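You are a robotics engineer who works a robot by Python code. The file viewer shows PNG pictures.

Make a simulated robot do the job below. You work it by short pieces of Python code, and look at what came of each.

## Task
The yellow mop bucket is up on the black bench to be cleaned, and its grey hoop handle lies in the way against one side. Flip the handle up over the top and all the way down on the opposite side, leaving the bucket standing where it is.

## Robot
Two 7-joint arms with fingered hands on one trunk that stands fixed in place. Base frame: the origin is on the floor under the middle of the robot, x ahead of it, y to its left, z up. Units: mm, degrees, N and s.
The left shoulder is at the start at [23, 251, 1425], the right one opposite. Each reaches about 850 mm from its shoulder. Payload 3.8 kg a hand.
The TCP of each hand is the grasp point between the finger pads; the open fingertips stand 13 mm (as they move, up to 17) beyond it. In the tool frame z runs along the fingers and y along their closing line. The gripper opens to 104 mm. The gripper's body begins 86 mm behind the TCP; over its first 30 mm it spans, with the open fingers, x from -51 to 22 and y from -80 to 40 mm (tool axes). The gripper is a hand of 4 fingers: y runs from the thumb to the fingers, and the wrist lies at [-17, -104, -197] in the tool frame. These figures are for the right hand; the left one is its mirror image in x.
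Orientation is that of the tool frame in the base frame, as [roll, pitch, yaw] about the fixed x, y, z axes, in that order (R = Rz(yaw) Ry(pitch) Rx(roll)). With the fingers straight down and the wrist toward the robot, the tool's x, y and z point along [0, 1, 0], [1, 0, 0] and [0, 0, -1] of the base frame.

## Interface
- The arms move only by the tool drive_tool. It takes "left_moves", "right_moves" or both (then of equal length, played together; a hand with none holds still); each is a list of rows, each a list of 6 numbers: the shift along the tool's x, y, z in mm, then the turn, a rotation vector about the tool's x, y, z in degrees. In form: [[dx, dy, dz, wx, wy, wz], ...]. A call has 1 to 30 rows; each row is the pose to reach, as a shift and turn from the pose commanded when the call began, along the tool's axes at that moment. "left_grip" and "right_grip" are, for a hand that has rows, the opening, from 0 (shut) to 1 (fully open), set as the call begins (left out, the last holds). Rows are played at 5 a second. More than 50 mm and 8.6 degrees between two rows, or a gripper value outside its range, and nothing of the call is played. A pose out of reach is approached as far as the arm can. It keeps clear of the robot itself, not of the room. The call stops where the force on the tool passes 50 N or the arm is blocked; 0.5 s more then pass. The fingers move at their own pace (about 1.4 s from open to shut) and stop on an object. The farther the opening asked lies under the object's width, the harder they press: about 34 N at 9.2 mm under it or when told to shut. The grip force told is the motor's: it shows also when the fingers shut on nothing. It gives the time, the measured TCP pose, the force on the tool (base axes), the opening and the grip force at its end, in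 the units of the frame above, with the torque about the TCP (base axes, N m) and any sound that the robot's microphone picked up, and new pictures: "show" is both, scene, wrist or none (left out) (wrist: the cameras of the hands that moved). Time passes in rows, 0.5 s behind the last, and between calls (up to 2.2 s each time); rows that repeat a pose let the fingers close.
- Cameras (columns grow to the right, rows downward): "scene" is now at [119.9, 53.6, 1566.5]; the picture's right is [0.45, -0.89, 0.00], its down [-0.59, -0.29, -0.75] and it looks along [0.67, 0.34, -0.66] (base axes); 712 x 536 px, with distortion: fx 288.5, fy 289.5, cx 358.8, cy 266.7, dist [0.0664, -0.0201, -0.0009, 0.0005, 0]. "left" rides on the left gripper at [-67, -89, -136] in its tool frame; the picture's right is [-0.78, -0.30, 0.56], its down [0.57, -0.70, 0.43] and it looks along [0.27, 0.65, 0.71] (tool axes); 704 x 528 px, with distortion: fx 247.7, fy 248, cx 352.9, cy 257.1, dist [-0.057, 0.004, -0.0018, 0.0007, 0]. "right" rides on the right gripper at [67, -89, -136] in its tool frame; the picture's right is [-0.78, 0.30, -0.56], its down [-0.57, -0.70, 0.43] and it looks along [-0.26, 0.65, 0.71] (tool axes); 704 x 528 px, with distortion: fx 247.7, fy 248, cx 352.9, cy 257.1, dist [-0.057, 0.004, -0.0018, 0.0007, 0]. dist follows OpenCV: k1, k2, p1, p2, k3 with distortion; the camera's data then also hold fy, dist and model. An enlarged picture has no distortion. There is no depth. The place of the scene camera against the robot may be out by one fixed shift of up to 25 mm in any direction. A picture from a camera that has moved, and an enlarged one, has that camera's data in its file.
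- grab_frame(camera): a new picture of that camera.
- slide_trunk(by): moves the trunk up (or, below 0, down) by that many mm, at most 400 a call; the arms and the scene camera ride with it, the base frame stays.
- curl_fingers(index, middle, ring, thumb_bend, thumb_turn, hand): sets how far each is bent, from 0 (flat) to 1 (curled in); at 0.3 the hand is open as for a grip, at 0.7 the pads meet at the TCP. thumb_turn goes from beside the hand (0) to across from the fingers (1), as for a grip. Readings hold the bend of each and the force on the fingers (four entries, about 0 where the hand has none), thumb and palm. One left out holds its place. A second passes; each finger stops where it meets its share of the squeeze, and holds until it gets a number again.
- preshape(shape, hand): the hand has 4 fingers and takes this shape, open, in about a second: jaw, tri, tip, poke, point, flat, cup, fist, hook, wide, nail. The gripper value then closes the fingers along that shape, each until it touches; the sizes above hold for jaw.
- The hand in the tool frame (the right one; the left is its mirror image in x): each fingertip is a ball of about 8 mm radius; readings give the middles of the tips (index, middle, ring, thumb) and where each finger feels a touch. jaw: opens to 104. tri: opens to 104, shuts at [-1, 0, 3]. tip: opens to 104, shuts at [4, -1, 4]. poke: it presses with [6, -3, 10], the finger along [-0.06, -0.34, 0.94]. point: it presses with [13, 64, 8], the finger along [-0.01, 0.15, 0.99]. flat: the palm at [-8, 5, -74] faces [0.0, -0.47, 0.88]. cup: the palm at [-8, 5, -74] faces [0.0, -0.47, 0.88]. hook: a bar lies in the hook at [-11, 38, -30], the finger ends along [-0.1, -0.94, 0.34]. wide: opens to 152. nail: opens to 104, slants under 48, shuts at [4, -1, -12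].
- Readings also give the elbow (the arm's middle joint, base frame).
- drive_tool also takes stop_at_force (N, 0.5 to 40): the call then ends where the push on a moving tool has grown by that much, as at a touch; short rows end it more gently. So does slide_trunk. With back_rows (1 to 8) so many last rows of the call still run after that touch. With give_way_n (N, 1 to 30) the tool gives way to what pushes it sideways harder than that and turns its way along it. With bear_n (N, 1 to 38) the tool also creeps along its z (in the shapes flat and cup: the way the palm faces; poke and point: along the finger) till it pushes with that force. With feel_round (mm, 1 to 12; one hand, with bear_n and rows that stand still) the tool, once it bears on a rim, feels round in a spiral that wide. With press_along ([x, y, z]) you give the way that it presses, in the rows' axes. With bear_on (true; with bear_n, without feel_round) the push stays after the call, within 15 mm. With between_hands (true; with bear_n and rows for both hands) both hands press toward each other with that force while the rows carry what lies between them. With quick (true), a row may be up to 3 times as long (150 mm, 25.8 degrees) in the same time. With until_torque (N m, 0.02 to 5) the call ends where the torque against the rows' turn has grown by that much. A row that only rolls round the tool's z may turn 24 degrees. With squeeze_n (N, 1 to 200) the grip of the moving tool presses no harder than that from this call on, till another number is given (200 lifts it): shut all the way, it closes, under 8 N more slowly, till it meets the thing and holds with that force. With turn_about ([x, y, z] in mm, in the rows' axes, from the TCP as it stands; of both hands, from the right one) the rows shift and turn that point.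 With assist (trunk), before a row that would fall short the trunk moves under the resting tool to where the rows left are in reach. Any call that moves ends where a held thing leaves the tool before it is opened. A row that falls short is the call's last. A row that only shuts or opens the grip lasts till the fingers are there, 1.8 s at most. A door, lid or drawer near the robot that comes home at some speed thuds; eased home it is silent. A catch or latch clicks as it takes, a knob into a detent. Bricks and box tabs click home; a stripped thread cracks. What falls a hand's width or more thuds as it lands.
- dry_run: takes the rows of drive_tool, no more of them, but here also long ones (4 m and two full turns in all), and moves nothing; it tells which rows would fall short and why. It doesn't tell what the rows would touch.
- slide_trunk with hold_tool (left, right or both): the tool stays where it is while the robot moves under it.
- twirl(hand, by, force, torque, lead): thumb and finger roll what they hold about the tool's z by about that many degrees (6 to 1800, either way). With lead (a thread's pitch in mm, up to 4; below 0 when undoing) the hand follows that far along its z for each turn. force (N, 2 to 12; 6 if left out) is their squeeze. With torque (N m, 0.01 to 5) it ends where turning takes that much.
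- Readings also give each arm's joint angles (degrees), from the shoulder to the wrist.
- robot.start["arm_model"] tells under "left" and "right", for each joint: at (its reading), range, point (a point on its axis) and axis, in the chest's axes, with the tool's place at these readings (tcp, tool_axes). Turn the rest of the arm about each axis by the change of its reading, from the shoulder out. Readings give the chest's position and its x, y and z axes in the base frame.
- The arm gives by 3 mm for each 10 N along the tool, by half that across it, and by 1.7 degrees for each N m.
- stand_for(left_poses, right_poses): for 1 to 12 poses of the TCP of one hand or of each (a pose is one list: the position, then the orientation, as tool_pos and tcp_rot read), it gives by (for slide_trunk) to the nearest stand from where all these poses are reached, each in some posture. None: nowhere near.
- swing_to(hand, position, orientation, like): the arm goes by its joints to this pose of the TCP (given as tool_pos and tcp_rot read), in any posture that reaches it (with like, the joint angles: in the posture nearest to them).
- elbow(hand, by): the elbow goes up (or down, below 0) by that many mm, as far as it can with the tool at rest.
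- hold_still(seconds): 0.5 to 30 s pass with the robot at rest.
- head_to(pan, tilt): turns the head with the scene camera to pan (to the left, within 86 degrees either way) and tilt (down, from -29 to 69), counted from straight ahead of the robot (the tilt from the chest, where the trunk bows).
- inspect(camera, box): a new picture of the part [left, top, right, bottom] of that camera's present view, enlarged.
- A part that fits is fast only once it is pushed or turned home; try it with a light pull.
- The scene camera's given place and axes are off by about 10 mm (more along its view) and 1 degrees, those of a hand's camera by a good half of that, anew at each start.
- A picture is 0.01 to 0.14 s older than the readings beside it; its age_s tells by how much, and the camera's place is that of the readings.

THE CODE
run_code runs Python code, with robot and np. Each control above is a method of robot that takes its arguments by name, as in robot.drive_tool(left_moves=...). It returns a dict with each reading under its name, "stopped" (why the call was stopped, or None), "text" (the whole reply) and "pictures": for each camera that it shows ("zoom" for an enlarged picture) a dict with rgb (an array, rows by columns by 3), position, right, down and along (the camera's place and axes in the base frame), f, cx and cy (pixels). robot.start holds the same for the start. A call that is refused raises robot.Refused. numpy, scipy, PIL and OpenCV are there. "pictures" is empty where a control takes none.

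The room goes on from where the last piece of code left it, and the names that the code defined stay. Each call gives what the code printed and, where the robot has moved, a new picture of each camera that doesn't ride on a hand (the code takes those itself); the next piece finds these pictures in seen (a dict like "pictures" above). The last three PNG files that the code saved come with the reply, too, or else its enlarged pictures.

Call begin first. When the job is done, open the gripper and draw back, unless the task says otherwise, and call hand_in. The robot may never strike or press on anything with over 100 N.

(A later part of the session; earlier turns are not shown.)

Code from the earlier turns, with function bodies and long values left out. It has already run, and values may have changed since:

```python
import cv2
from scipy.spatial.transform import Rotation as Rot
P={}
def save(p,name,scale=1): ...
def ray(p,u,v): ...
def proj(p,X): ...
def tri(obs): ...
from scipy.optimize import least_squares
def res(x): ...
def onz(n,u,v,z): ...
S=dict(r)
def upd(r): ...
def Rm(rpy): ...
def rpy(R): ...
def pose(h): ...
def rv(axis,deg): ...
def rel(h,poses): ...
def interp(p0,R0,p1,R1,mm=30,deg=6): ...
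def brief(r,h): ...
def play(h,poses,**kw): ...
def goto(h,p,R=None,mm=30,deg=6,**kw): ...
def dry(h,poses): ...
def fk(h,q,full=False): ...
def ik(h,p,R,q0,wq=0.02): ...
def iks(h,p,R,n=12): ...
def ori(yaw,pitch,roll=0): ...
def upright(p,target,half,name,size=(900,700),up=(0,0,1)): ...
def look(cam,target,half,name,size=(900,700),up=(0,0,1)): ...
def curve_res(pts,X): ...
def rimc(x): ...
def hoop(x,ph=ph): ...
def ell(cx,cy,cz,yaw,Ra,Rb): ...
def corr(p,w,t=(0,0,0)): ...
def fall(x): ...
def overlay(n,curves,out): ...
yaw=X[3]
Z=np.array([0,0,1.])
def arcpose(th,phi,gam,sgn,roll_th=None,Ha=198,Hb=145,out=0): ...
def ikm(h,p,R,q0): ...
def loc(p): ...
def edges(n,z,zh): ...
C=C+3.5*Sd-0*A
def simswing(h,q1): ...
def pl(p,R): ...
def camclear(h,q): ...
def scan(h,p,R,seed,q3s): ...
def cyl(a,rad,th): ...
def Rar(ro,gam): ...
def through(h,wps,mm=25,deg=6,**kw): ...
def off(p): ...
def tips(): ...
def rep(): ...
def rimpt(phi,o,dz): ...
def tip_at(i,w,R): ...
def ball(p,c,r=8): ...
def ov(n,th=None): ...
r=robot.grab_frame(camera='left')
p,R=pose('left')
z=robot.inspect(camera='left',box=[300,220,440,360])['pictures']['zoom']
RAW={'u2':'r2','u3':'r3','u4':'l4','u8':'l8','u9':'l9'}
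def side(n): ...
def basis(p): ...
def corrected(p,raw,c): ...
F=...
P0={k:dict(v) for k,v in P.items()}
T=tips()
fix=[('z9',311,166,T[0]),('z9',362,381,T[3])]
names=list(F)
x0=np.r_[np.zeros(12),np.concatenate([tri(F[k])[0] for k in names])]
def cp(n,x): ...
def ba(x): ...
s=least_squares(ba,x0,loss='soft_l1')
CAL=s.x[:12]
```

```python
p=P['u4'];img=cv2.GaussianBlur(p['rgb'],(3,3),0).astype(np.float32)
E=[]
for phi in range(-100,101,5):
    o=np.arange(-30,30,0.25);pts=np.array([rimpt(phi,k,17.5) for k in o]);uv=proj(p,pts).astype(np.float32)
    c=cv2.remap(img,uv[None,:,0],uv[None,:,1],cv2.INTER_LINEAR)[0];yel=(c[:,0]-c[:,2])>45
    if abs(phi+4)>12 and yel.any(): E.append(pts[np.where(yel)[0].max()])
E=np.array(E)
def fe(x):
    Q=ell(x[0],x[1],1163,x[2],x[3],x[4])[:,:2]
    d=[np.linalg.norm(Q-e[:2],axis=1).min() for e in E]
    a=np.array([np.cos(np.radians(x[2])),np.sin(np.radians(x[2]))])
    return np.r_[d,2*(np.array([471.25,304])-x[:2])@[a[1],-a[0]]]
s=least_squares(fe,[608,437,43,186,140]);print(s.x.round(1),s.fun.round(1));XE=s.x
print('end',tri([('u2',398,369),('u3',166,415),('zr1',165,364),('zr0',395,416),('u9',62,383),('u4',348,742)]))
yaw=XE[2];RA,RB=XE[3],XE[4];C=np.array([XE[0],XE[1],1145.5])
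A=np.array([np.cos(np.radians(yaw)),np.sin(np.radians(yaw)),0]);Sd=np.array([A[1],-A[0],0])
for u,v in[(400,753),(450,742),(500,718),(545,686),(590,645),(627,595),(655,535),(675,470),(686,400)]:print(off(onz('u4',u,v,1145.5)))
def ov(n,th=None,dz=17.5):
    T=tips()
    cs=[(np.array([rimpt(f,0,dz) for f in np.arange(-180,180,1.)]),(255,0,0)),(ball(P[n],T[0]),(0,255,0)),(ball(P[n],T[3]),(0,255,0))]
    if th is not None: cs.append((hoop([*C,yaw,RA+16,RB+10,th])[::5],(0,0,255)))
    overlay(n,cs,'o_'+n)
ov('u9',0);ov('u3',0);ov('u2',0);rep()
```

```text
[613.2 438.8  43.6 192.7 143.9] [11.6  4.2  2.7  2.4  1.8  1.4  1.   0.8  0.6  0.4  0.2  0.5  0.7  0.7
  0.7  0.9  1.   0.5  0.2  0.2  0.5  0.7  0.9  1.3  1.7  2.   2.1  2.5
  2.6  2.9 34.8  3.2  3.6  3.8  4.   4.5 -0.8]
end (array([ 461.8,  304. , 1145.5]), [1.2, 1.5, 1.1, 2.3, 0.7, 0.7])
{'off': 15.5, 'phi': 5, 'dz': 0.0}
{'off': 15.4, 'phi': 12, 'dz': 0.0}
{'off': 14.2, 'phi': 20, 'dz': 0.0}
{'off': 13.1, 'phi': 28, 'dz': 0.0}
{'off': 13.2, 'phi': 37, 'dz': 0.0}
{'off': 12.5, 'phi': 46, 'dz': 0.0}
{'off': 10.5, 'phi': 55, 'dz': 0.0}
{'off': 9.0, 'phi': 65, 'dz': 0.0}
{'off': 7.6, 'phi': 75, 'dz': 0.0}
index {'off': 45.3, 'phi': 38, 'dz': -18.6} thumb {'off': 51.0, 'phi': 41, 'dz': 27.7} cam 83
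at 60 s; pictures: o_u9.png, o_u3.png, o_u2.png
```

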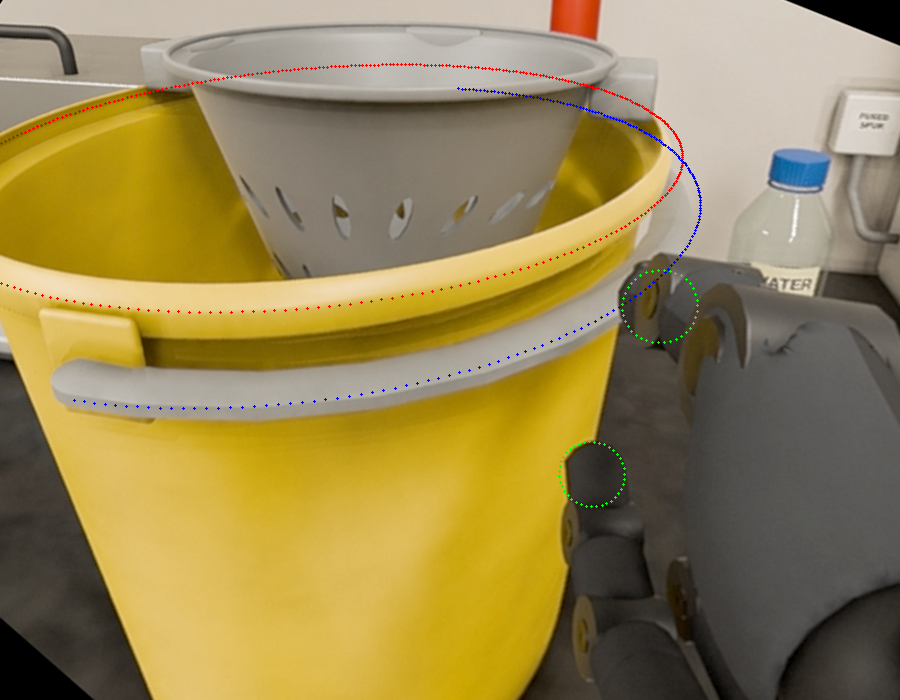

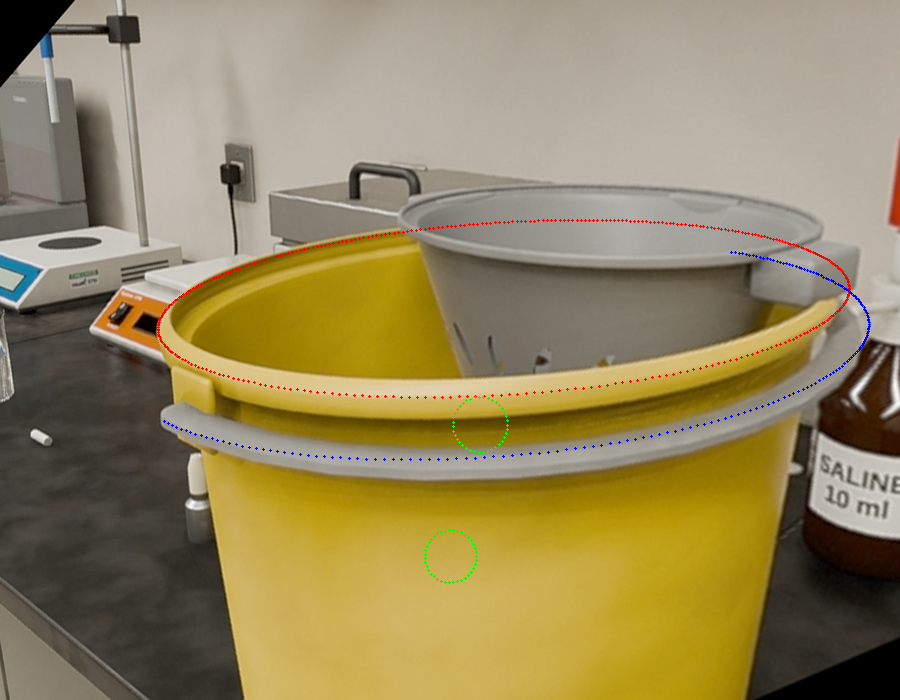

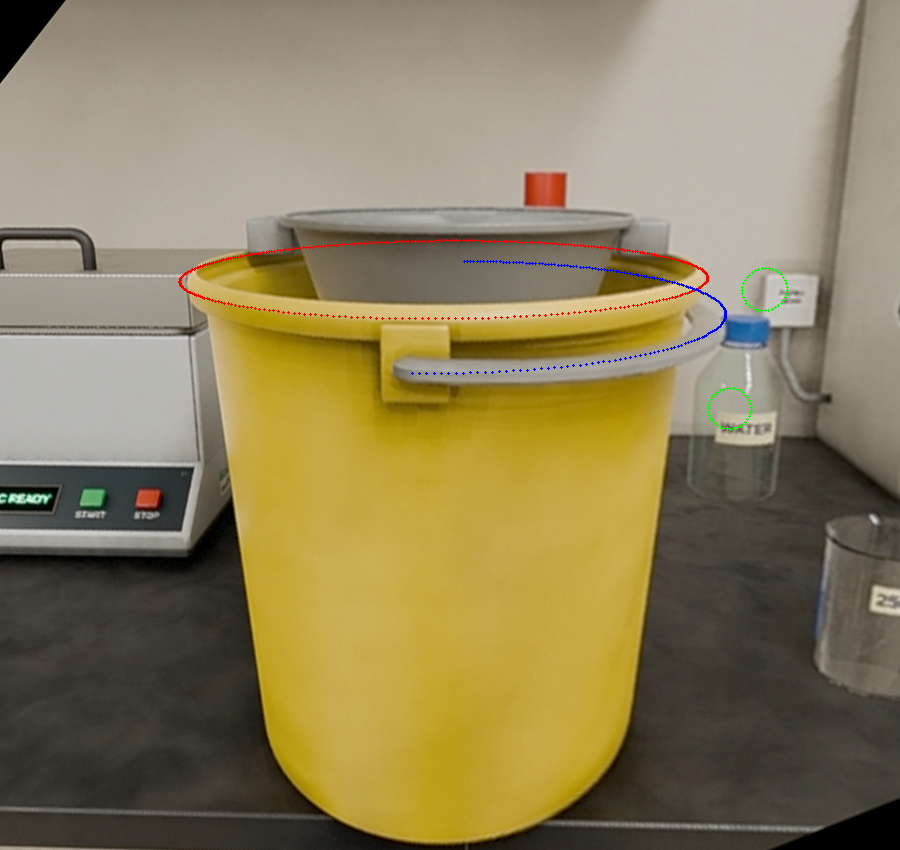

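```python
keep=np.abs(s.fun[:-1])<8;E=E[keep]
s=least_squares(fe,XE,loss='soft_l1');print(s.x.round(1),s.fun.round(1));XE=s.x
yaw=XE[2];RA,RB=XE[3],XE[4];C=np.array([XE[0],XE[1],1145.5])
A=np.array([np.cos(np.radians(yaw)),np.sin(np.radians(yaw)),0]);Sd=np.array([A[1],-A[0],0])
for u,v in[(400,753),(450,742),(500,718),(545,686),(590,645),(627,595),(655,535),(675,470),(686,400)]:print(off(onz('u4',u,v,1144)))
def lookc(cam,target,half,name,**kw):
    raw=robot.grab_frame(camera=cam)['pictures'][cam]
    q=look(cam,target,half,name,**kw)
    if cam!='scene': P[name]=corrected(q,raw,CAL[:6] if cam=='left' else CAL[6:])
    return P[name]
R5=Rar(0,22)
r=through('left',[tip_at(0,rimpt(36,22,-19),R5)],mm=4,deg=2,stop_at_force=3);rep()
r=through('left',[tip_at(0,rimpt(36,11,-19),R5)],mm=1.5,deg=2,stop_at_force=2);rep()
lookc('left',rimpt(33,5,0),70,'u10');ov('u10',-2)
lookc('scene',rimpt(30,5,0),80,'us10');
```

```text
[610.7 437.7  43.7 191.  140.9] [1.9 0.6 0.5 0.3 0.1 0.3 0.3 0.3 0.4 0.4 0.5 0.5 0.3 0.2 0.1 0.1 0.1 0.2
 0.2 0.3 0.1 0.1 0.3 0.2 0.1 0.3 0.1 0.1 0.3 0.4 0.  0.3 0.1 0.4 0.6]
{'off': 14.7, 'phi': 5, 'dz': -1.5}
{'off': 14.9, 'phi': 13, 'dz': -1.5}
{'off': 14.2, 'phi': 21, 'dz': -1.5}
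{'off': 13.6, 'phi': 29, 'dz': -1.5}
{'off': 14.3, 'phi': 38, 'dz': -1.5}
{'off': 14.2, 'phi': 47, 'dz': -1.5}
{'off': 12.9, 'phi': 56, 'dz': -1.5}
{'off': 12.0, 'phi': 66, 'dz': -1.5}
{'off': 11.3, 'phi': 76, 'dz': -1.5}
t 61.8 stopped None pos [562.0, 241.3, 1148.6] rot [-90.1, 0.0, -24.5] F [0.6, -0.2, 0.6] w 31.6 ff [0.0, 0.1, 0.1, 0.1, 0.0, 0.0] q [94.6, 2.9, -134.6, 71.7, 70.7, -87.6, -39.3]
   ["left joints allow a turn about the tool's z of: [40.0, -110.0]"]
index {'off': 22.5, 'phi': 36, 'dz': -18.7} thumb {'off': 27.1, 'phi': 39, 'dz': 27.6} cam 76
t 63.8 stopped None pos [564.0, 252.7, 1148.4] rot [-90.2, 0.0, -24.0] F [-0.7, 1.1, 0.2] w 31.6 ff [0.0, 0.0, 0.1, 0.1, 0.1, 0.0] q [88.4, 9.3, -122.2, 72.0, 59.0, -95.1, -43.2]
   ["left joints allow a turn about the tool's z of: [40.0, -180.0]"]
index {'off': 11.1, 'phi': 36, 'dz': -18.9} thumb {'off': 15.7, 'phi': 39, 'dz': 27.4} cam 67
at 64 s; pictures: scene, u10.png, o_u10.png, us10.png
```

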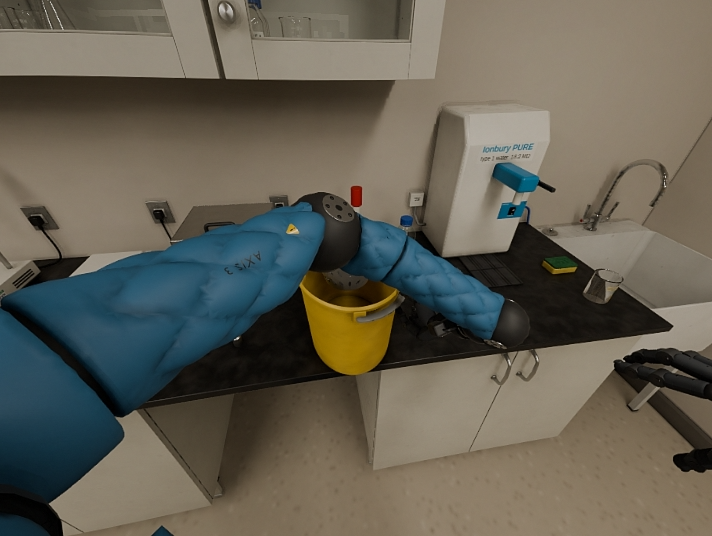

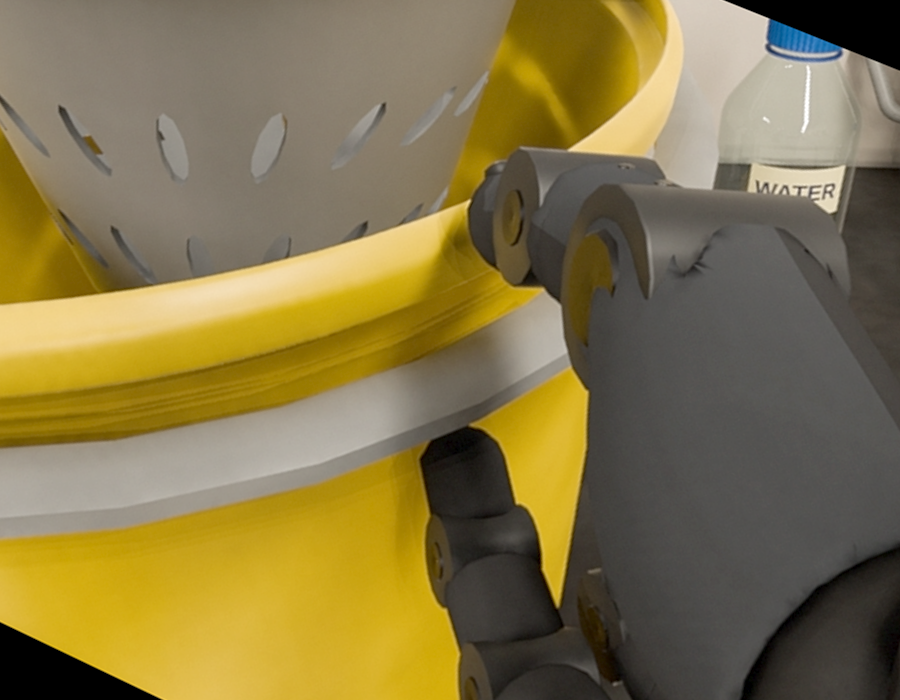

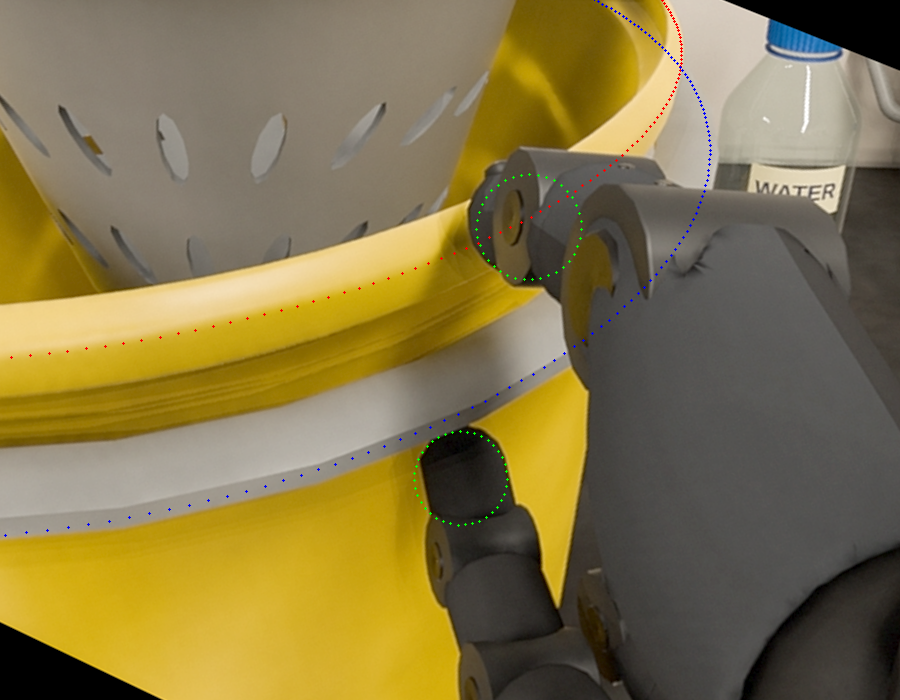

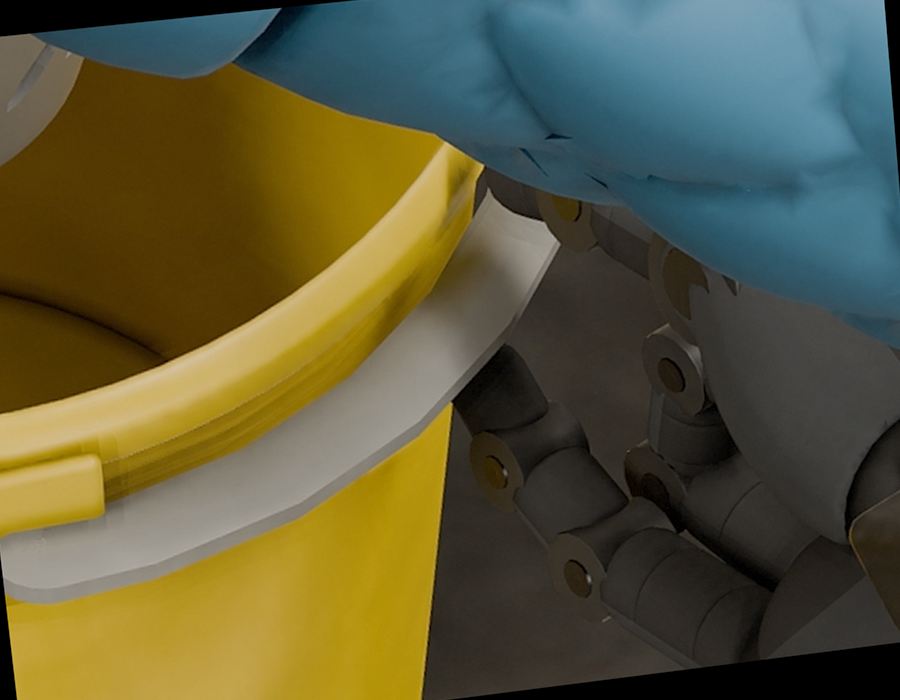

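```python
R5=Rar(3,22)
r=through('left',[tip_at(0,rimpt(36,10.5,-14),R5),tip_at(0,rimpt(36,10.5,4),R5)],mm=2,deg=2,stop_at_force=3);rep()
lookc('left',rimpt(30,5,10),90,'u11');ov('u11',10)
```

```text
t 66.7 stopped None pos [560.7, 254.7, 1171.2] rot [-91.1, -2.8, -24.5] F [-0.1, 0.1, -1.2] w 32.7 ff [0.8, 0.0, 0.1, 0.1, 0.0, 0.0] q [91.5, 12.2, -120.8, 78.0, 58.6, -96.0, -40.9]
   ['left_touch: [[-8.7, 15.5, 4.6], -, -, -]', "left joints allow a turn about the tool's z of: [60.0, -190.0]"]
index {'off': 9.9, 'phi': 35, 'dz': 3.4} thumb {'off': 12.8, 'phi': 38, 'dz': 50.1} cam 67
at 67 s; pictures: scene, u11.png, o_u11.png
```

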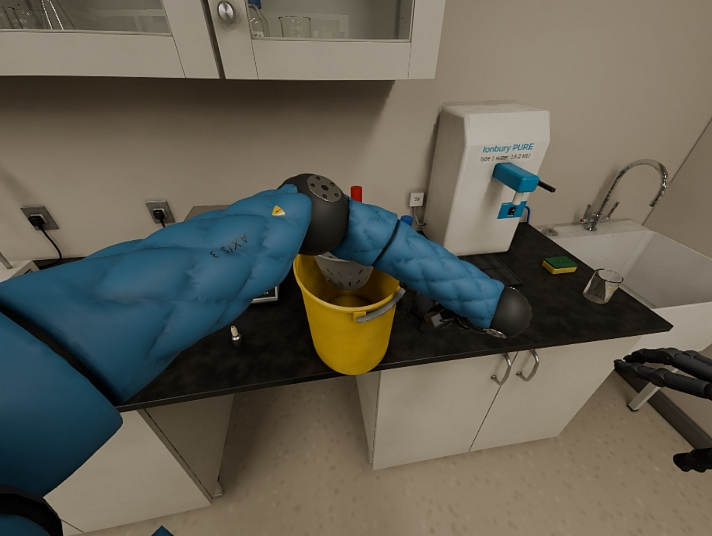

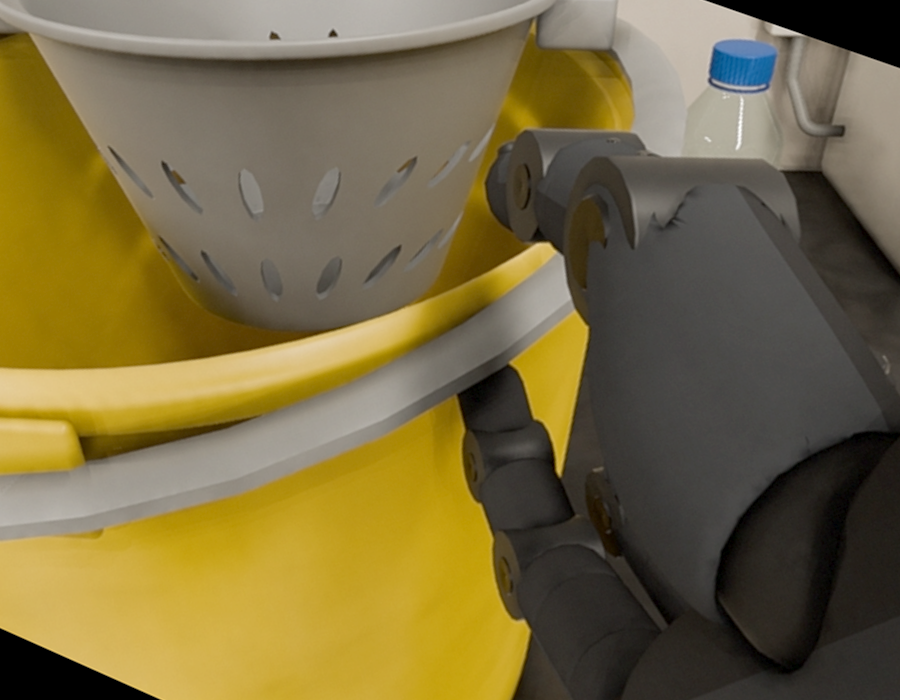

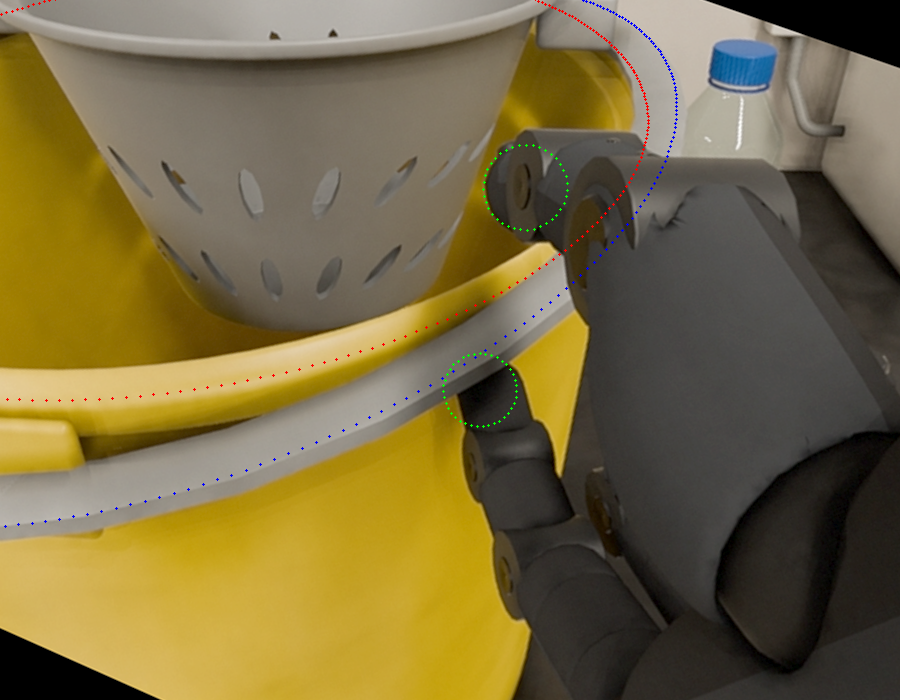

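```python
def hp_(phi,o,th,lead=0):
    q=loc(rimpt(phi,o,0));t=np.radians(th);n=-np.sin(t)*Sd+np.cos(t)*Z
    return cyl(q[0],q[1],th)+lead*n
r=through('left',[tip_at(0,rimpt(35.5,10.2,12),Rar(6,22)),tip_at(0,rimpt(35.5,9.7,24),Rar(12,22))],mm=2,deg=2,stop_at_force=3);rep()
if not r['stopped']:
    r=through('left',[tip_at(0,hp_(36,9,23),Rar(22,22)),tip_at(0,hp_(36,7,32),Rar(34,22))],mm=3,deg=2,stop_at_force=3);rep()
lookc('left',hp_(33,5,35),110,'u12');ov('u12',38)
```

```text
t 69.5 stopped None pos [558.6, 257.9, 1193.3] rot [-94.6, -11.3, -23.8] F [0.1, -0.8, -0.4] w 32.3 ff [0.7, 0.0, 0.1, 0.0, 0.0, 0.0] q [94.8, 17.7, -118.0, 86.6, 56.3, -94.5, -34.1]
   ['left_touch: [[-11.4, 16.3, 5.9], -, -, -]', "left joints allow a turn about the tool's z of: [80.0, -200.0]"]
index {'off': 9.5, 'phi': 36, 'dz': 22.7} thumb {'off': 6.8, 'phi': 36, 'dz': 71.6} cam 75
t 72.6 stopped None pos [544.3, 277.2, 1216.6] rot [-104.1, -31.0, -20.5] F [-0.2, -0.4, 0.7] w 31.6 ff [0.5, 0.0, 0.1, 0.0, 0.0, 0.1] q [98.3, 32.2, -114.3, 105.7, 46.1, -89.1, -18.2]
   ['left_touch: [[-9.3, 14.8, 5.6], -, -, -]', "left joints allow a turn about the tool's z of: [110.0, -220.0]"]
index {'off': -2.8, 'phi': 33, 'dz': 47.5} thumb {'off': -16.3, 'phi': 28, 'dz': 91.0} cam 92
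at 73 s; pictures: scene, u12.png, o_u12.png
```

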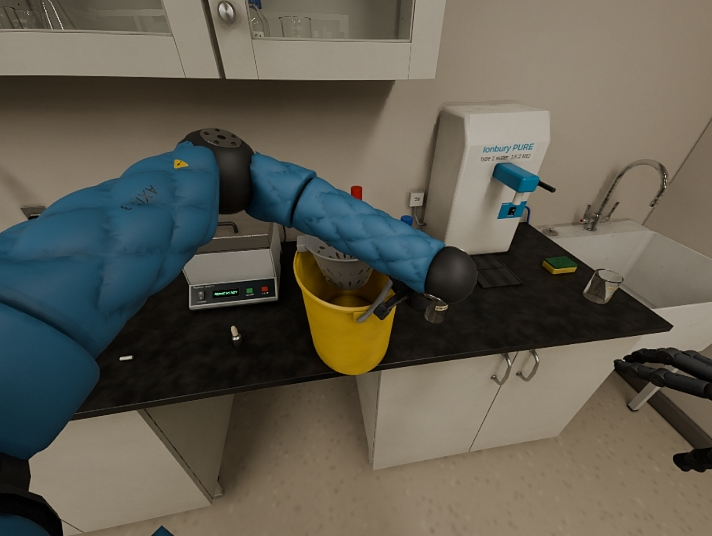

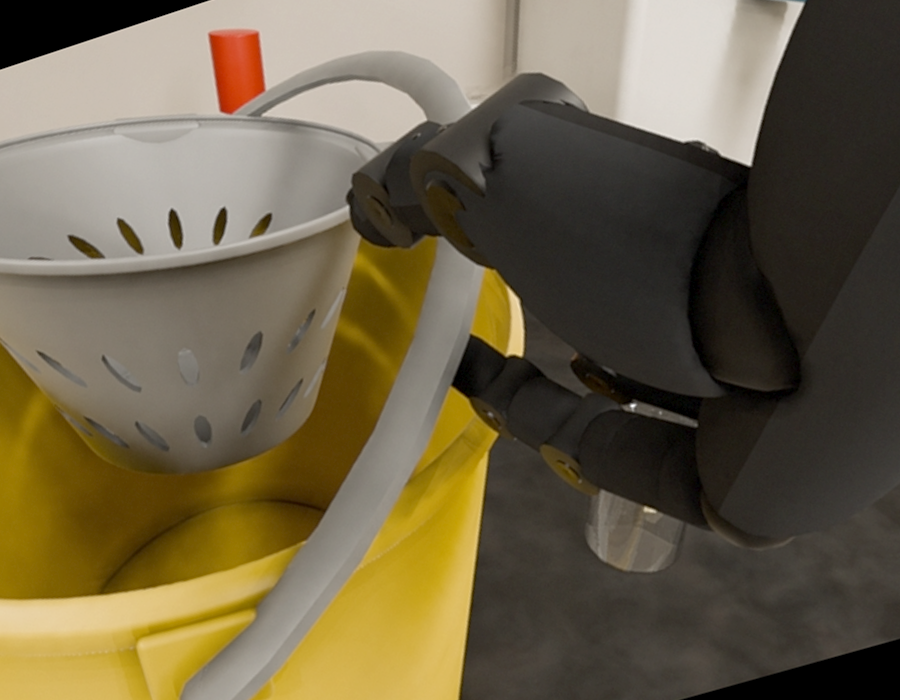

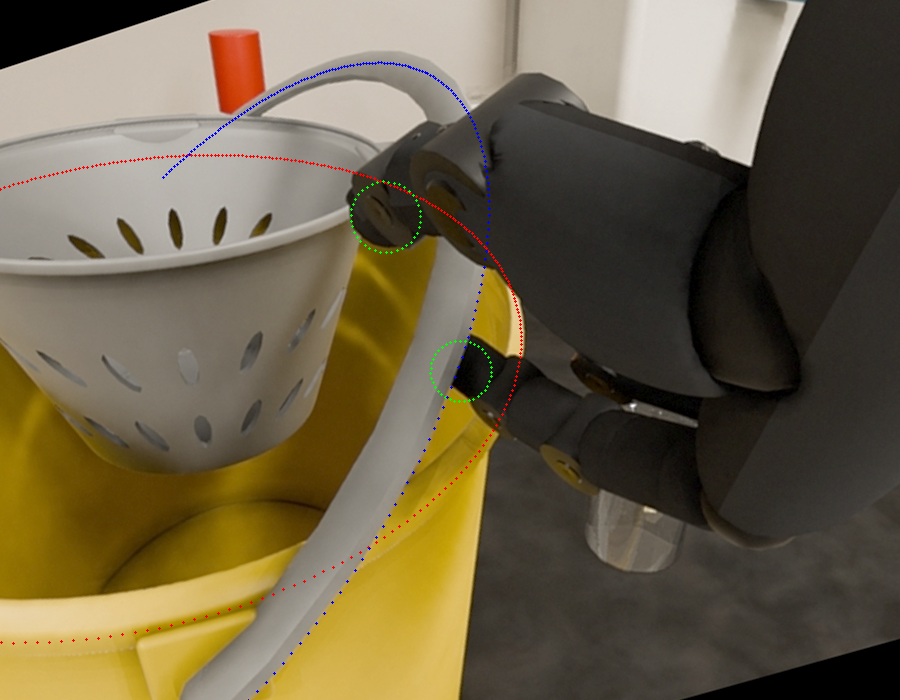

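```python
r=through('left',[tip_at(0,hp_(36,4,40),Rar(44,22)),tip_at(0,hp_(36,2,48),Rar(55,22))],mm=3,deg=2,stop_at_force=3);rep()
r=play('left',[pose('left')]*4,left_grip=0.14);rep();print(S['left_fingertips'])
def mid_at(w,R):
    f=np.array(S['left_fingertips']);return w-R@((f[0]+f[3])/2),R
dry('left',[mid_at(hp_(36,2,t),Rar(t,22)) for t in range(65,181,10)])
r=through('left',[mid_at(hp_(36,2,t),Rar(t,22)) for t in (64,70,76)],mm=3,deg=2,stop_at_force=3);rep()
lookc('left',hp_(33,5,75),110,'u13');ov('u13',74)
```

```text
t 75.5 stopped None pos [529.2, 298.1, 1229.8] rot [-117.9, -49.6, -11.4] F [-0.7, -0.1, -0.7] w 29.5 ff [0.4, 0.1, 0.1, 0.1, 0.0, 0.0] q [97.4, 46.4, -112.1, 120.3, 30.8, -83.1, -3.6]
   ['left_touch: [[-7.9, 15.4, 4.4], -, -, -]', "left joints allow a turn about the tool's z of: [150.0, -220.0]"]
index {'off': -16.5, 'phi': 29, 'dz': 61.8} thumb {'off': -34.4, 'phi': 15, 'dz': 97.7} cam 102
t 77.8 stopped None pos [528.9, 297.6, 1229.9] rot [-117.7, -49.7, -11.4] F [-1.4, -1.9, 0.8] w 15.0 ff [3.2, 0.0, 0.0, 0.0, 3.0, 0.0] q [97.4, 46.3, -112.1, 120.3, 30.8, -83.2, -3.6]
   ['left_mean force: [-0.13, -0.37, -0.27]', 'left_touch: [[-8.0, 4.4, 3.5], -, -, [-1.1, -3.9, 3.4]]', 'right_mean force: [0.02, -0.05, 0.07]', "left joints allow a turn about the tool's z of: [150.0, -220.0]"]
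index {'off': -21.1, 'phi': 25, 'dz': 70.8} thumb {'off': -28.1, 'phi': 20, 'dz': 88.2} cam 102
[[-8.1, 10.8, 4.0], [10.5, -1.8, -57.0], [30.3, -5.6, -64.2], [-1.2, -9.5, 2.3]]
every row is in reach
left fingertips at the last pose, as now bent (base frame): [[441.0, 386.0, 1162.0], [378.0, 382.0, 1153.0], [364.0, 398.0, 1152.0], [436.0, 394.0, 1142.0]]
t 79.2 stopped stopped in row 5 (left hand): the held thing left the tool; the commanded pose is now the measured one pos [525.8, 300.8, 1227.0] rot [-123.7, -53.8, -6.8] F [0.0, -1.0, -1.0] w 15.9 ff [0.3, 0.0, 0.1, 0.0, 0.0, 0.0] q [95.8, 49.5, -111.6, 122.8, 26.0, -81.1, 0.6]
   ['left_touch: [[-7.0, 8.9, 2.7], -, -, -]', "left joints allow a turn about the tool's z of: [160.0, -220.0]", 'stopped in row 5 (left hand): the held thing left the tool; the commanded pose is now the measured one']
index {'off': -20.4, 'phi': 25, 'dz': 65.4} thumb {'off': -33.2, 'phi': 15, 'dz': 88.9} cam 104
at 79 s; pictures: scene, u13.png, o_u13.png
```

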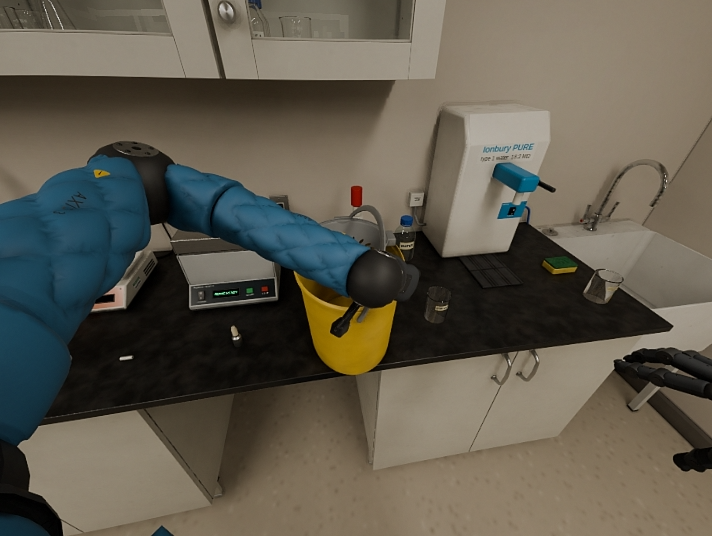

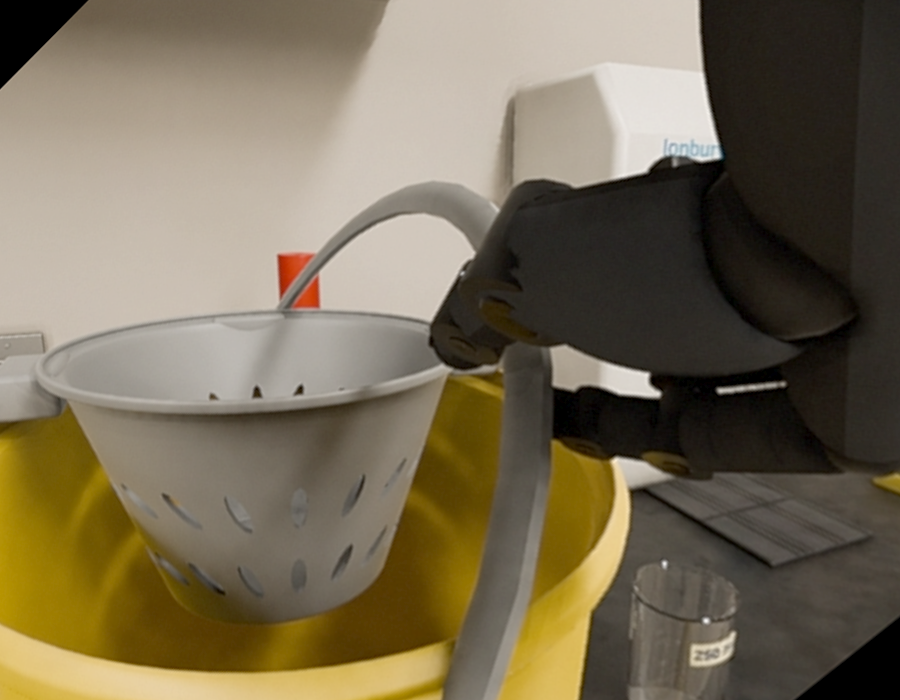

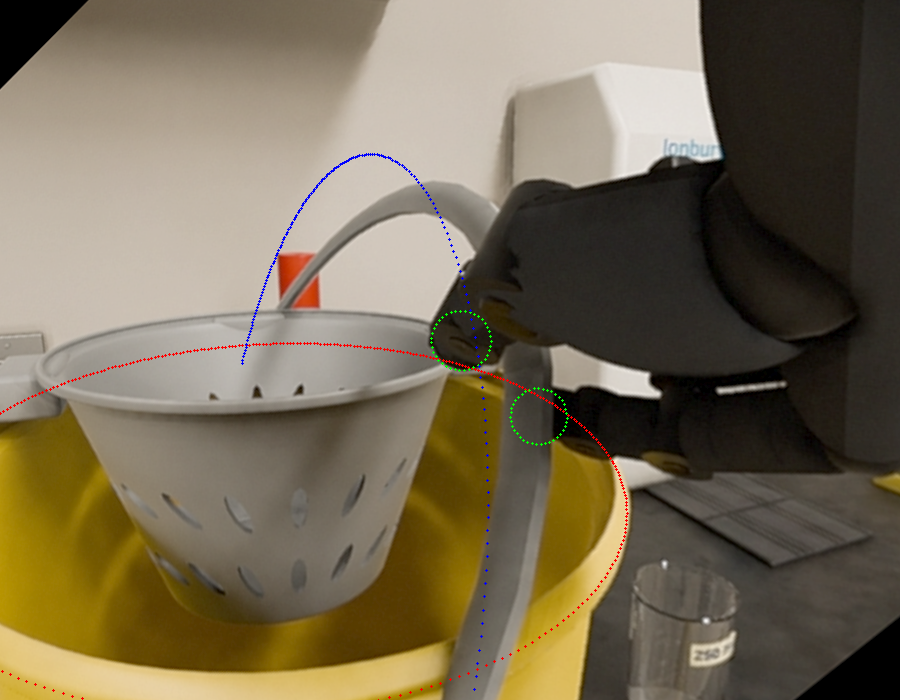

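```python
print(S['left_fingertips'])
r=through('left',[mid_at(hp_(36,2,t),Rar(t,22)) for t in (68,74,80,86)],mm=3,deg=2,stop_at_force=3);rep()
if not r['stopped']:
    r=through('left',[mid_at(hp_(36,2,t),Rar(t,22)) for t in (92,98,104,110)],mm=3,deg=1.5,stop_at_force=3);rep()
lookc('left',hp_(33,5,105),110,'u14');ov('u14',108)
```

```text
[[-8.8, 15.7, 4.0], [11.5, -3.0, -46.6], [30.4, -6.3, -54.0], [0.4, -16.3, 2.9]]
t 83.1 stopped None pos [500.2, 323.3, 1234.3] rot [-169.1, -67.6, 33.7] F [-0.2, -0.7, 0.4] w 16.0 ff [0.1, 0.0, 0.1, 0.0, 0.1, 0.1] q [87.9, 65.5, -109.7, 133.8, 0.2, -72.4, 20.3]
   ["left joints allow a turn about the tool's z of: [190.0, -220.0]"]
index {'off': -29.5, 'phi': 12, 'dz': 78.0} thumb {'off': -34.2, 'phi': 354, 'dz': 89.3} cam 104
t 87.1 stopped None pos [475.7, 349.8, 1230.1] rot [135.8, -60.4, 84.0] F [-1.2, -0.3, -0.5] w 16.3 ff [0.0, 0.1, 0.0, 0.0, 0.2, 0.1] q [75.1, 76.6, -109.8, 135.6, -33.2, -66.8, 50.1]
   ["left joints allow a turn about the tool's z of: [210.0, -220.0]"]
index {'off': -32.2, 'phi': 353, 'dz': 80.9} thumb {'off': -22.7, 'phi': 336, 'dz': 78.3} cam 104
at 87 s; pictures: scene, u14.png, o_u14.png
```

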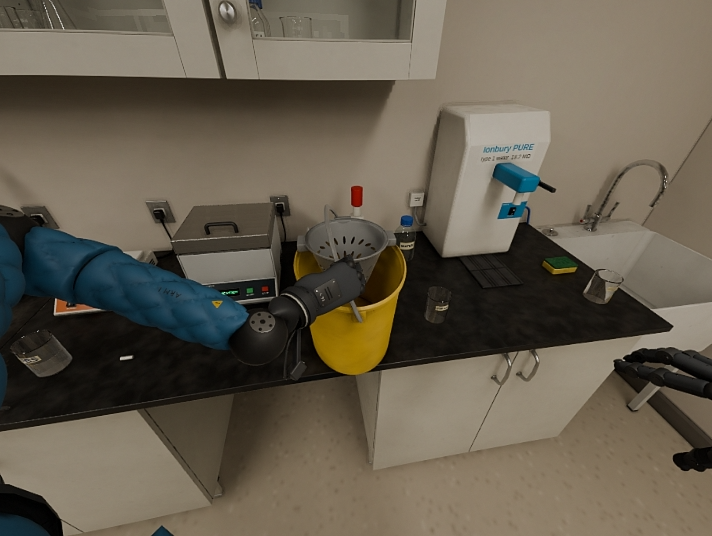

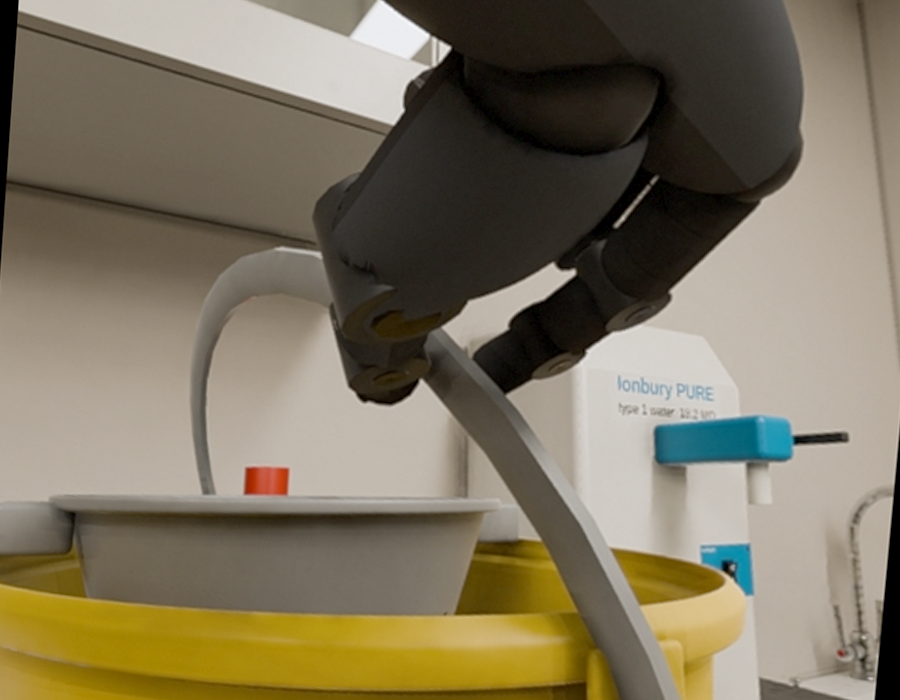

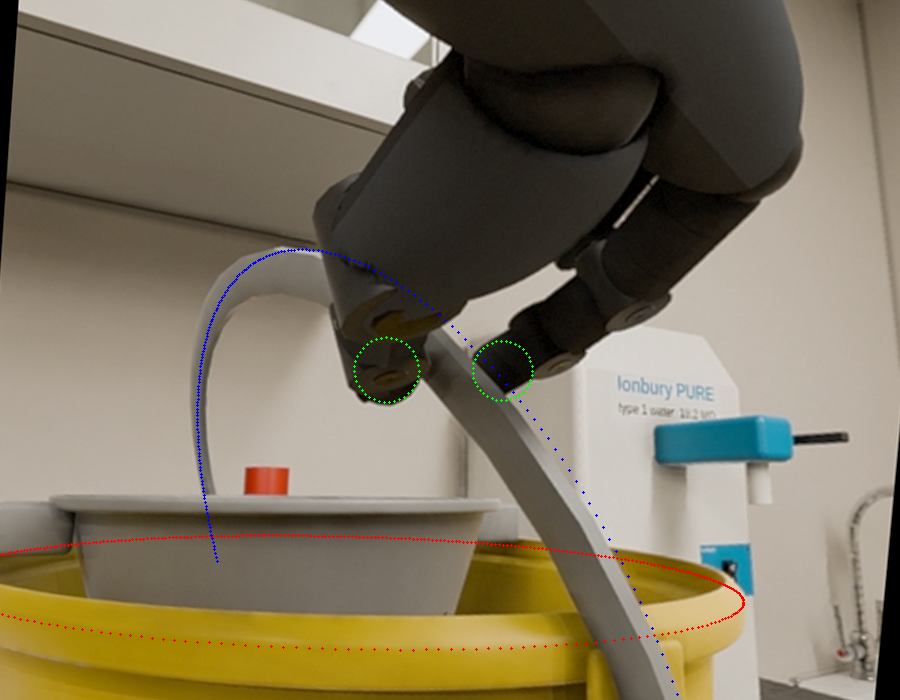

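```python
r=through('left',[mid_at(hp_(36,3,t),Rar(t,24)) for t in (116,122)],mm=3,deg=1.5,stop_at_force=3);rep()
r=play('left',[pose('left')]*5,left_grip=0.42);rep();print(S['left_fingertips'])
dry('left',[tip_at(3,hp_(36,8,t),Rar(t-12,26)) for t in range(145,196,10)])
r=through('left',[tip_at(3,hp_(36,6,t),Rar(t-13,26)) for t in (145,150)],mm=3,deg=1.5,stop_at_force=3);rep()
lookc('left',hp_(33,5,160),100,'u15');ov('u15',143)
```

```text
t 89.4 stopped None pos [464.3, 363.0, 1221.6] rot [122.7, -50.9, 93.9] F [-0.5, 1.0, -0.2] w 16.4 ff [0.0, 0.0, 0.1, 0.1, 0.4, 0.1] q [69.0, 79.7, -110.8, 133.1, -49.5, -67.2, 68.9]
   ['left_touch: [-, -, -, [-0.3, -8.0, 3.2]]', "left joints allow a turn about the tool's z of: [220.0, -220.0]"]
index {'off': -28.1, 'phi': 344, 'dz': 76.2} thumb {'off': -14.2, 'phi': 330, 'dz': 66.0} cam 104
t 91.4 stopped None pos [464.6, 363.0, 1221.5] rot [122.7, -50.9, 93.9] F [-1.2, 0.2, -0.2] w 44.4 ff [0.0, 0.0, 0.0, 0.0, 0.7, 0.0] q [69.0, 79.6, -110.8, 133.1, -49.5, -67.2, 68.9]
   ['left_mean force: [-0.18, 0.17, -0.46]', 'left_touch: [-, -, -, [0.9, -22.4, 2.3]]', 'right_mean force: [-0.01, 0.05, 0.19]', "left joints allow a turn about the tool's z of: [220.0, -220.0]"]
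index {'off': -32.0, 'phi': 350, 'dz': 82.9} thumb {'off': -7.9, 'phi': 327, 'dz': 58.7} cam 104
[[-9.0, 28.9, 4.3], [11.5, -3.0, -46.6], [30.4, -6.3, -54.0], [-0.5, -29.9, 3.2]]
every row is in reach
left fingertips at the last pose, as now bent (base frame): [[436.0, 383.0, 1182.0], [384.0, 386.0, 1148.0], [371.0, 401.0, 1143.0], [435.0, 389.0, 1123.0]]
t 94.0 stopped None pos [453.3, 367.7, 1212.7] rot [112.6, -37.7, 99.6] F [1.3, 0.1, -1.0] w 44.4 ff [0.0, 0.0, 0.1, 0.0, 0.5, 0.0] q [67.9, 78.2, -117.4, 128.8, -63.7, -75.8, 89.8]
   ['left_touch: [-, -, -, [0.9, -22.8, 3.4]]', "left joints allow a turn about the tool's z of: [230.0, -210.0]"]
index {'off': -22.7, 'phi': 344, 'dz': 81.5} thumb {'off': 0.2, 'phi': 326, 'dz': 43.5} cam 105
at 94 s; pictures: scene, u15.png, o_u15.png
```

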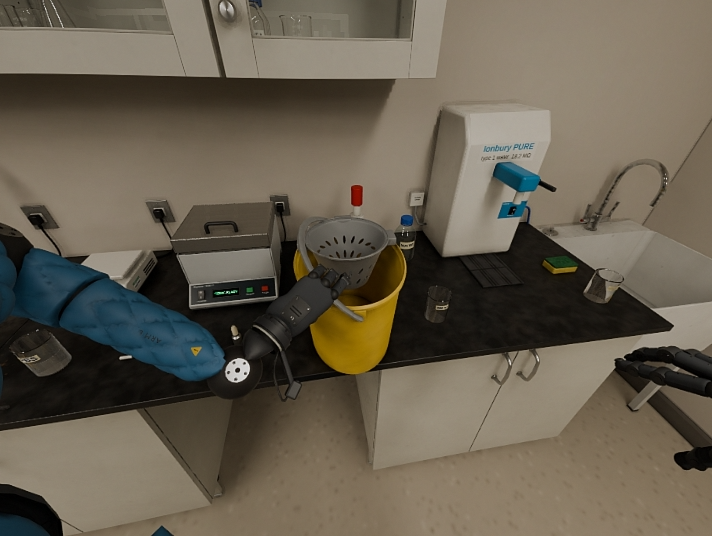

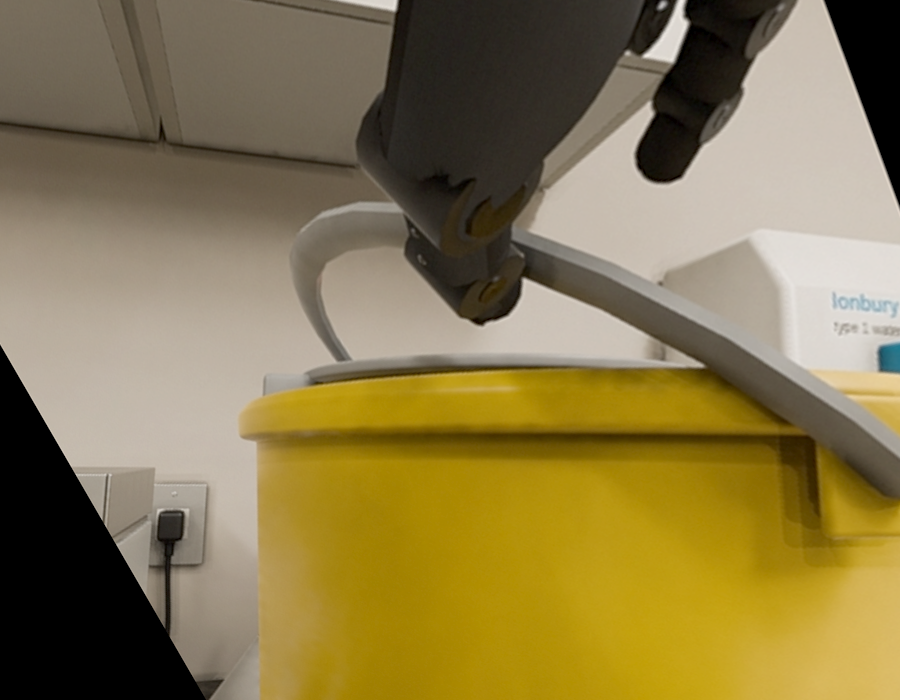

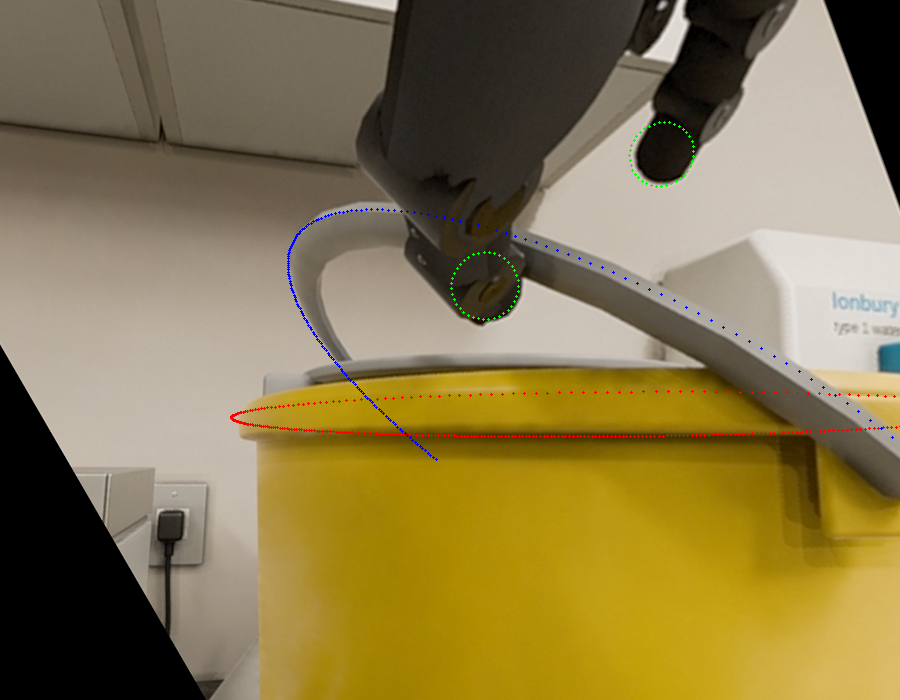

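```python
r=through('left',[tip_at(3,hp_(36,9,157),Rar(146,26)),tip_at(3,rimpt(-36,10,27),Rar(153,26)),tip_at(3,rimpt(-36,10.5,14),Rar(162,26))],mm=1.5,deg=1,stop_at_force=2.5);rep()
lookc('left',rimpt(-33,5,15),90,'u16');ov('u16',164)
```

```text
t 100.1 stopped None pos [436.8, 383.7, 1189.1] rot [98.1, -16.4, 106.7] F [-0.3, 0.1, -0.3] w 44.2 ff [0.1, 0.0, 0.0, 0.0, 0.7, 0.0] q [55.4, 68.8, -116.4, 115.0, -76.7, -99.8, 114.8]
   ['left_touch: [-, -, -, [-0.6, -23.5, 4.9]]', "left joints allow a turn about the tool's z of: [90.0, -180.0]"]
index {'off': -6.6, 'phi': 332, 'dz': 67.9} thumb {'off': 8.4, 'phi': 324, 'dz': 13.8} cam 105
at 100 s; pictures: scene, u16.png, o_u16.png
```

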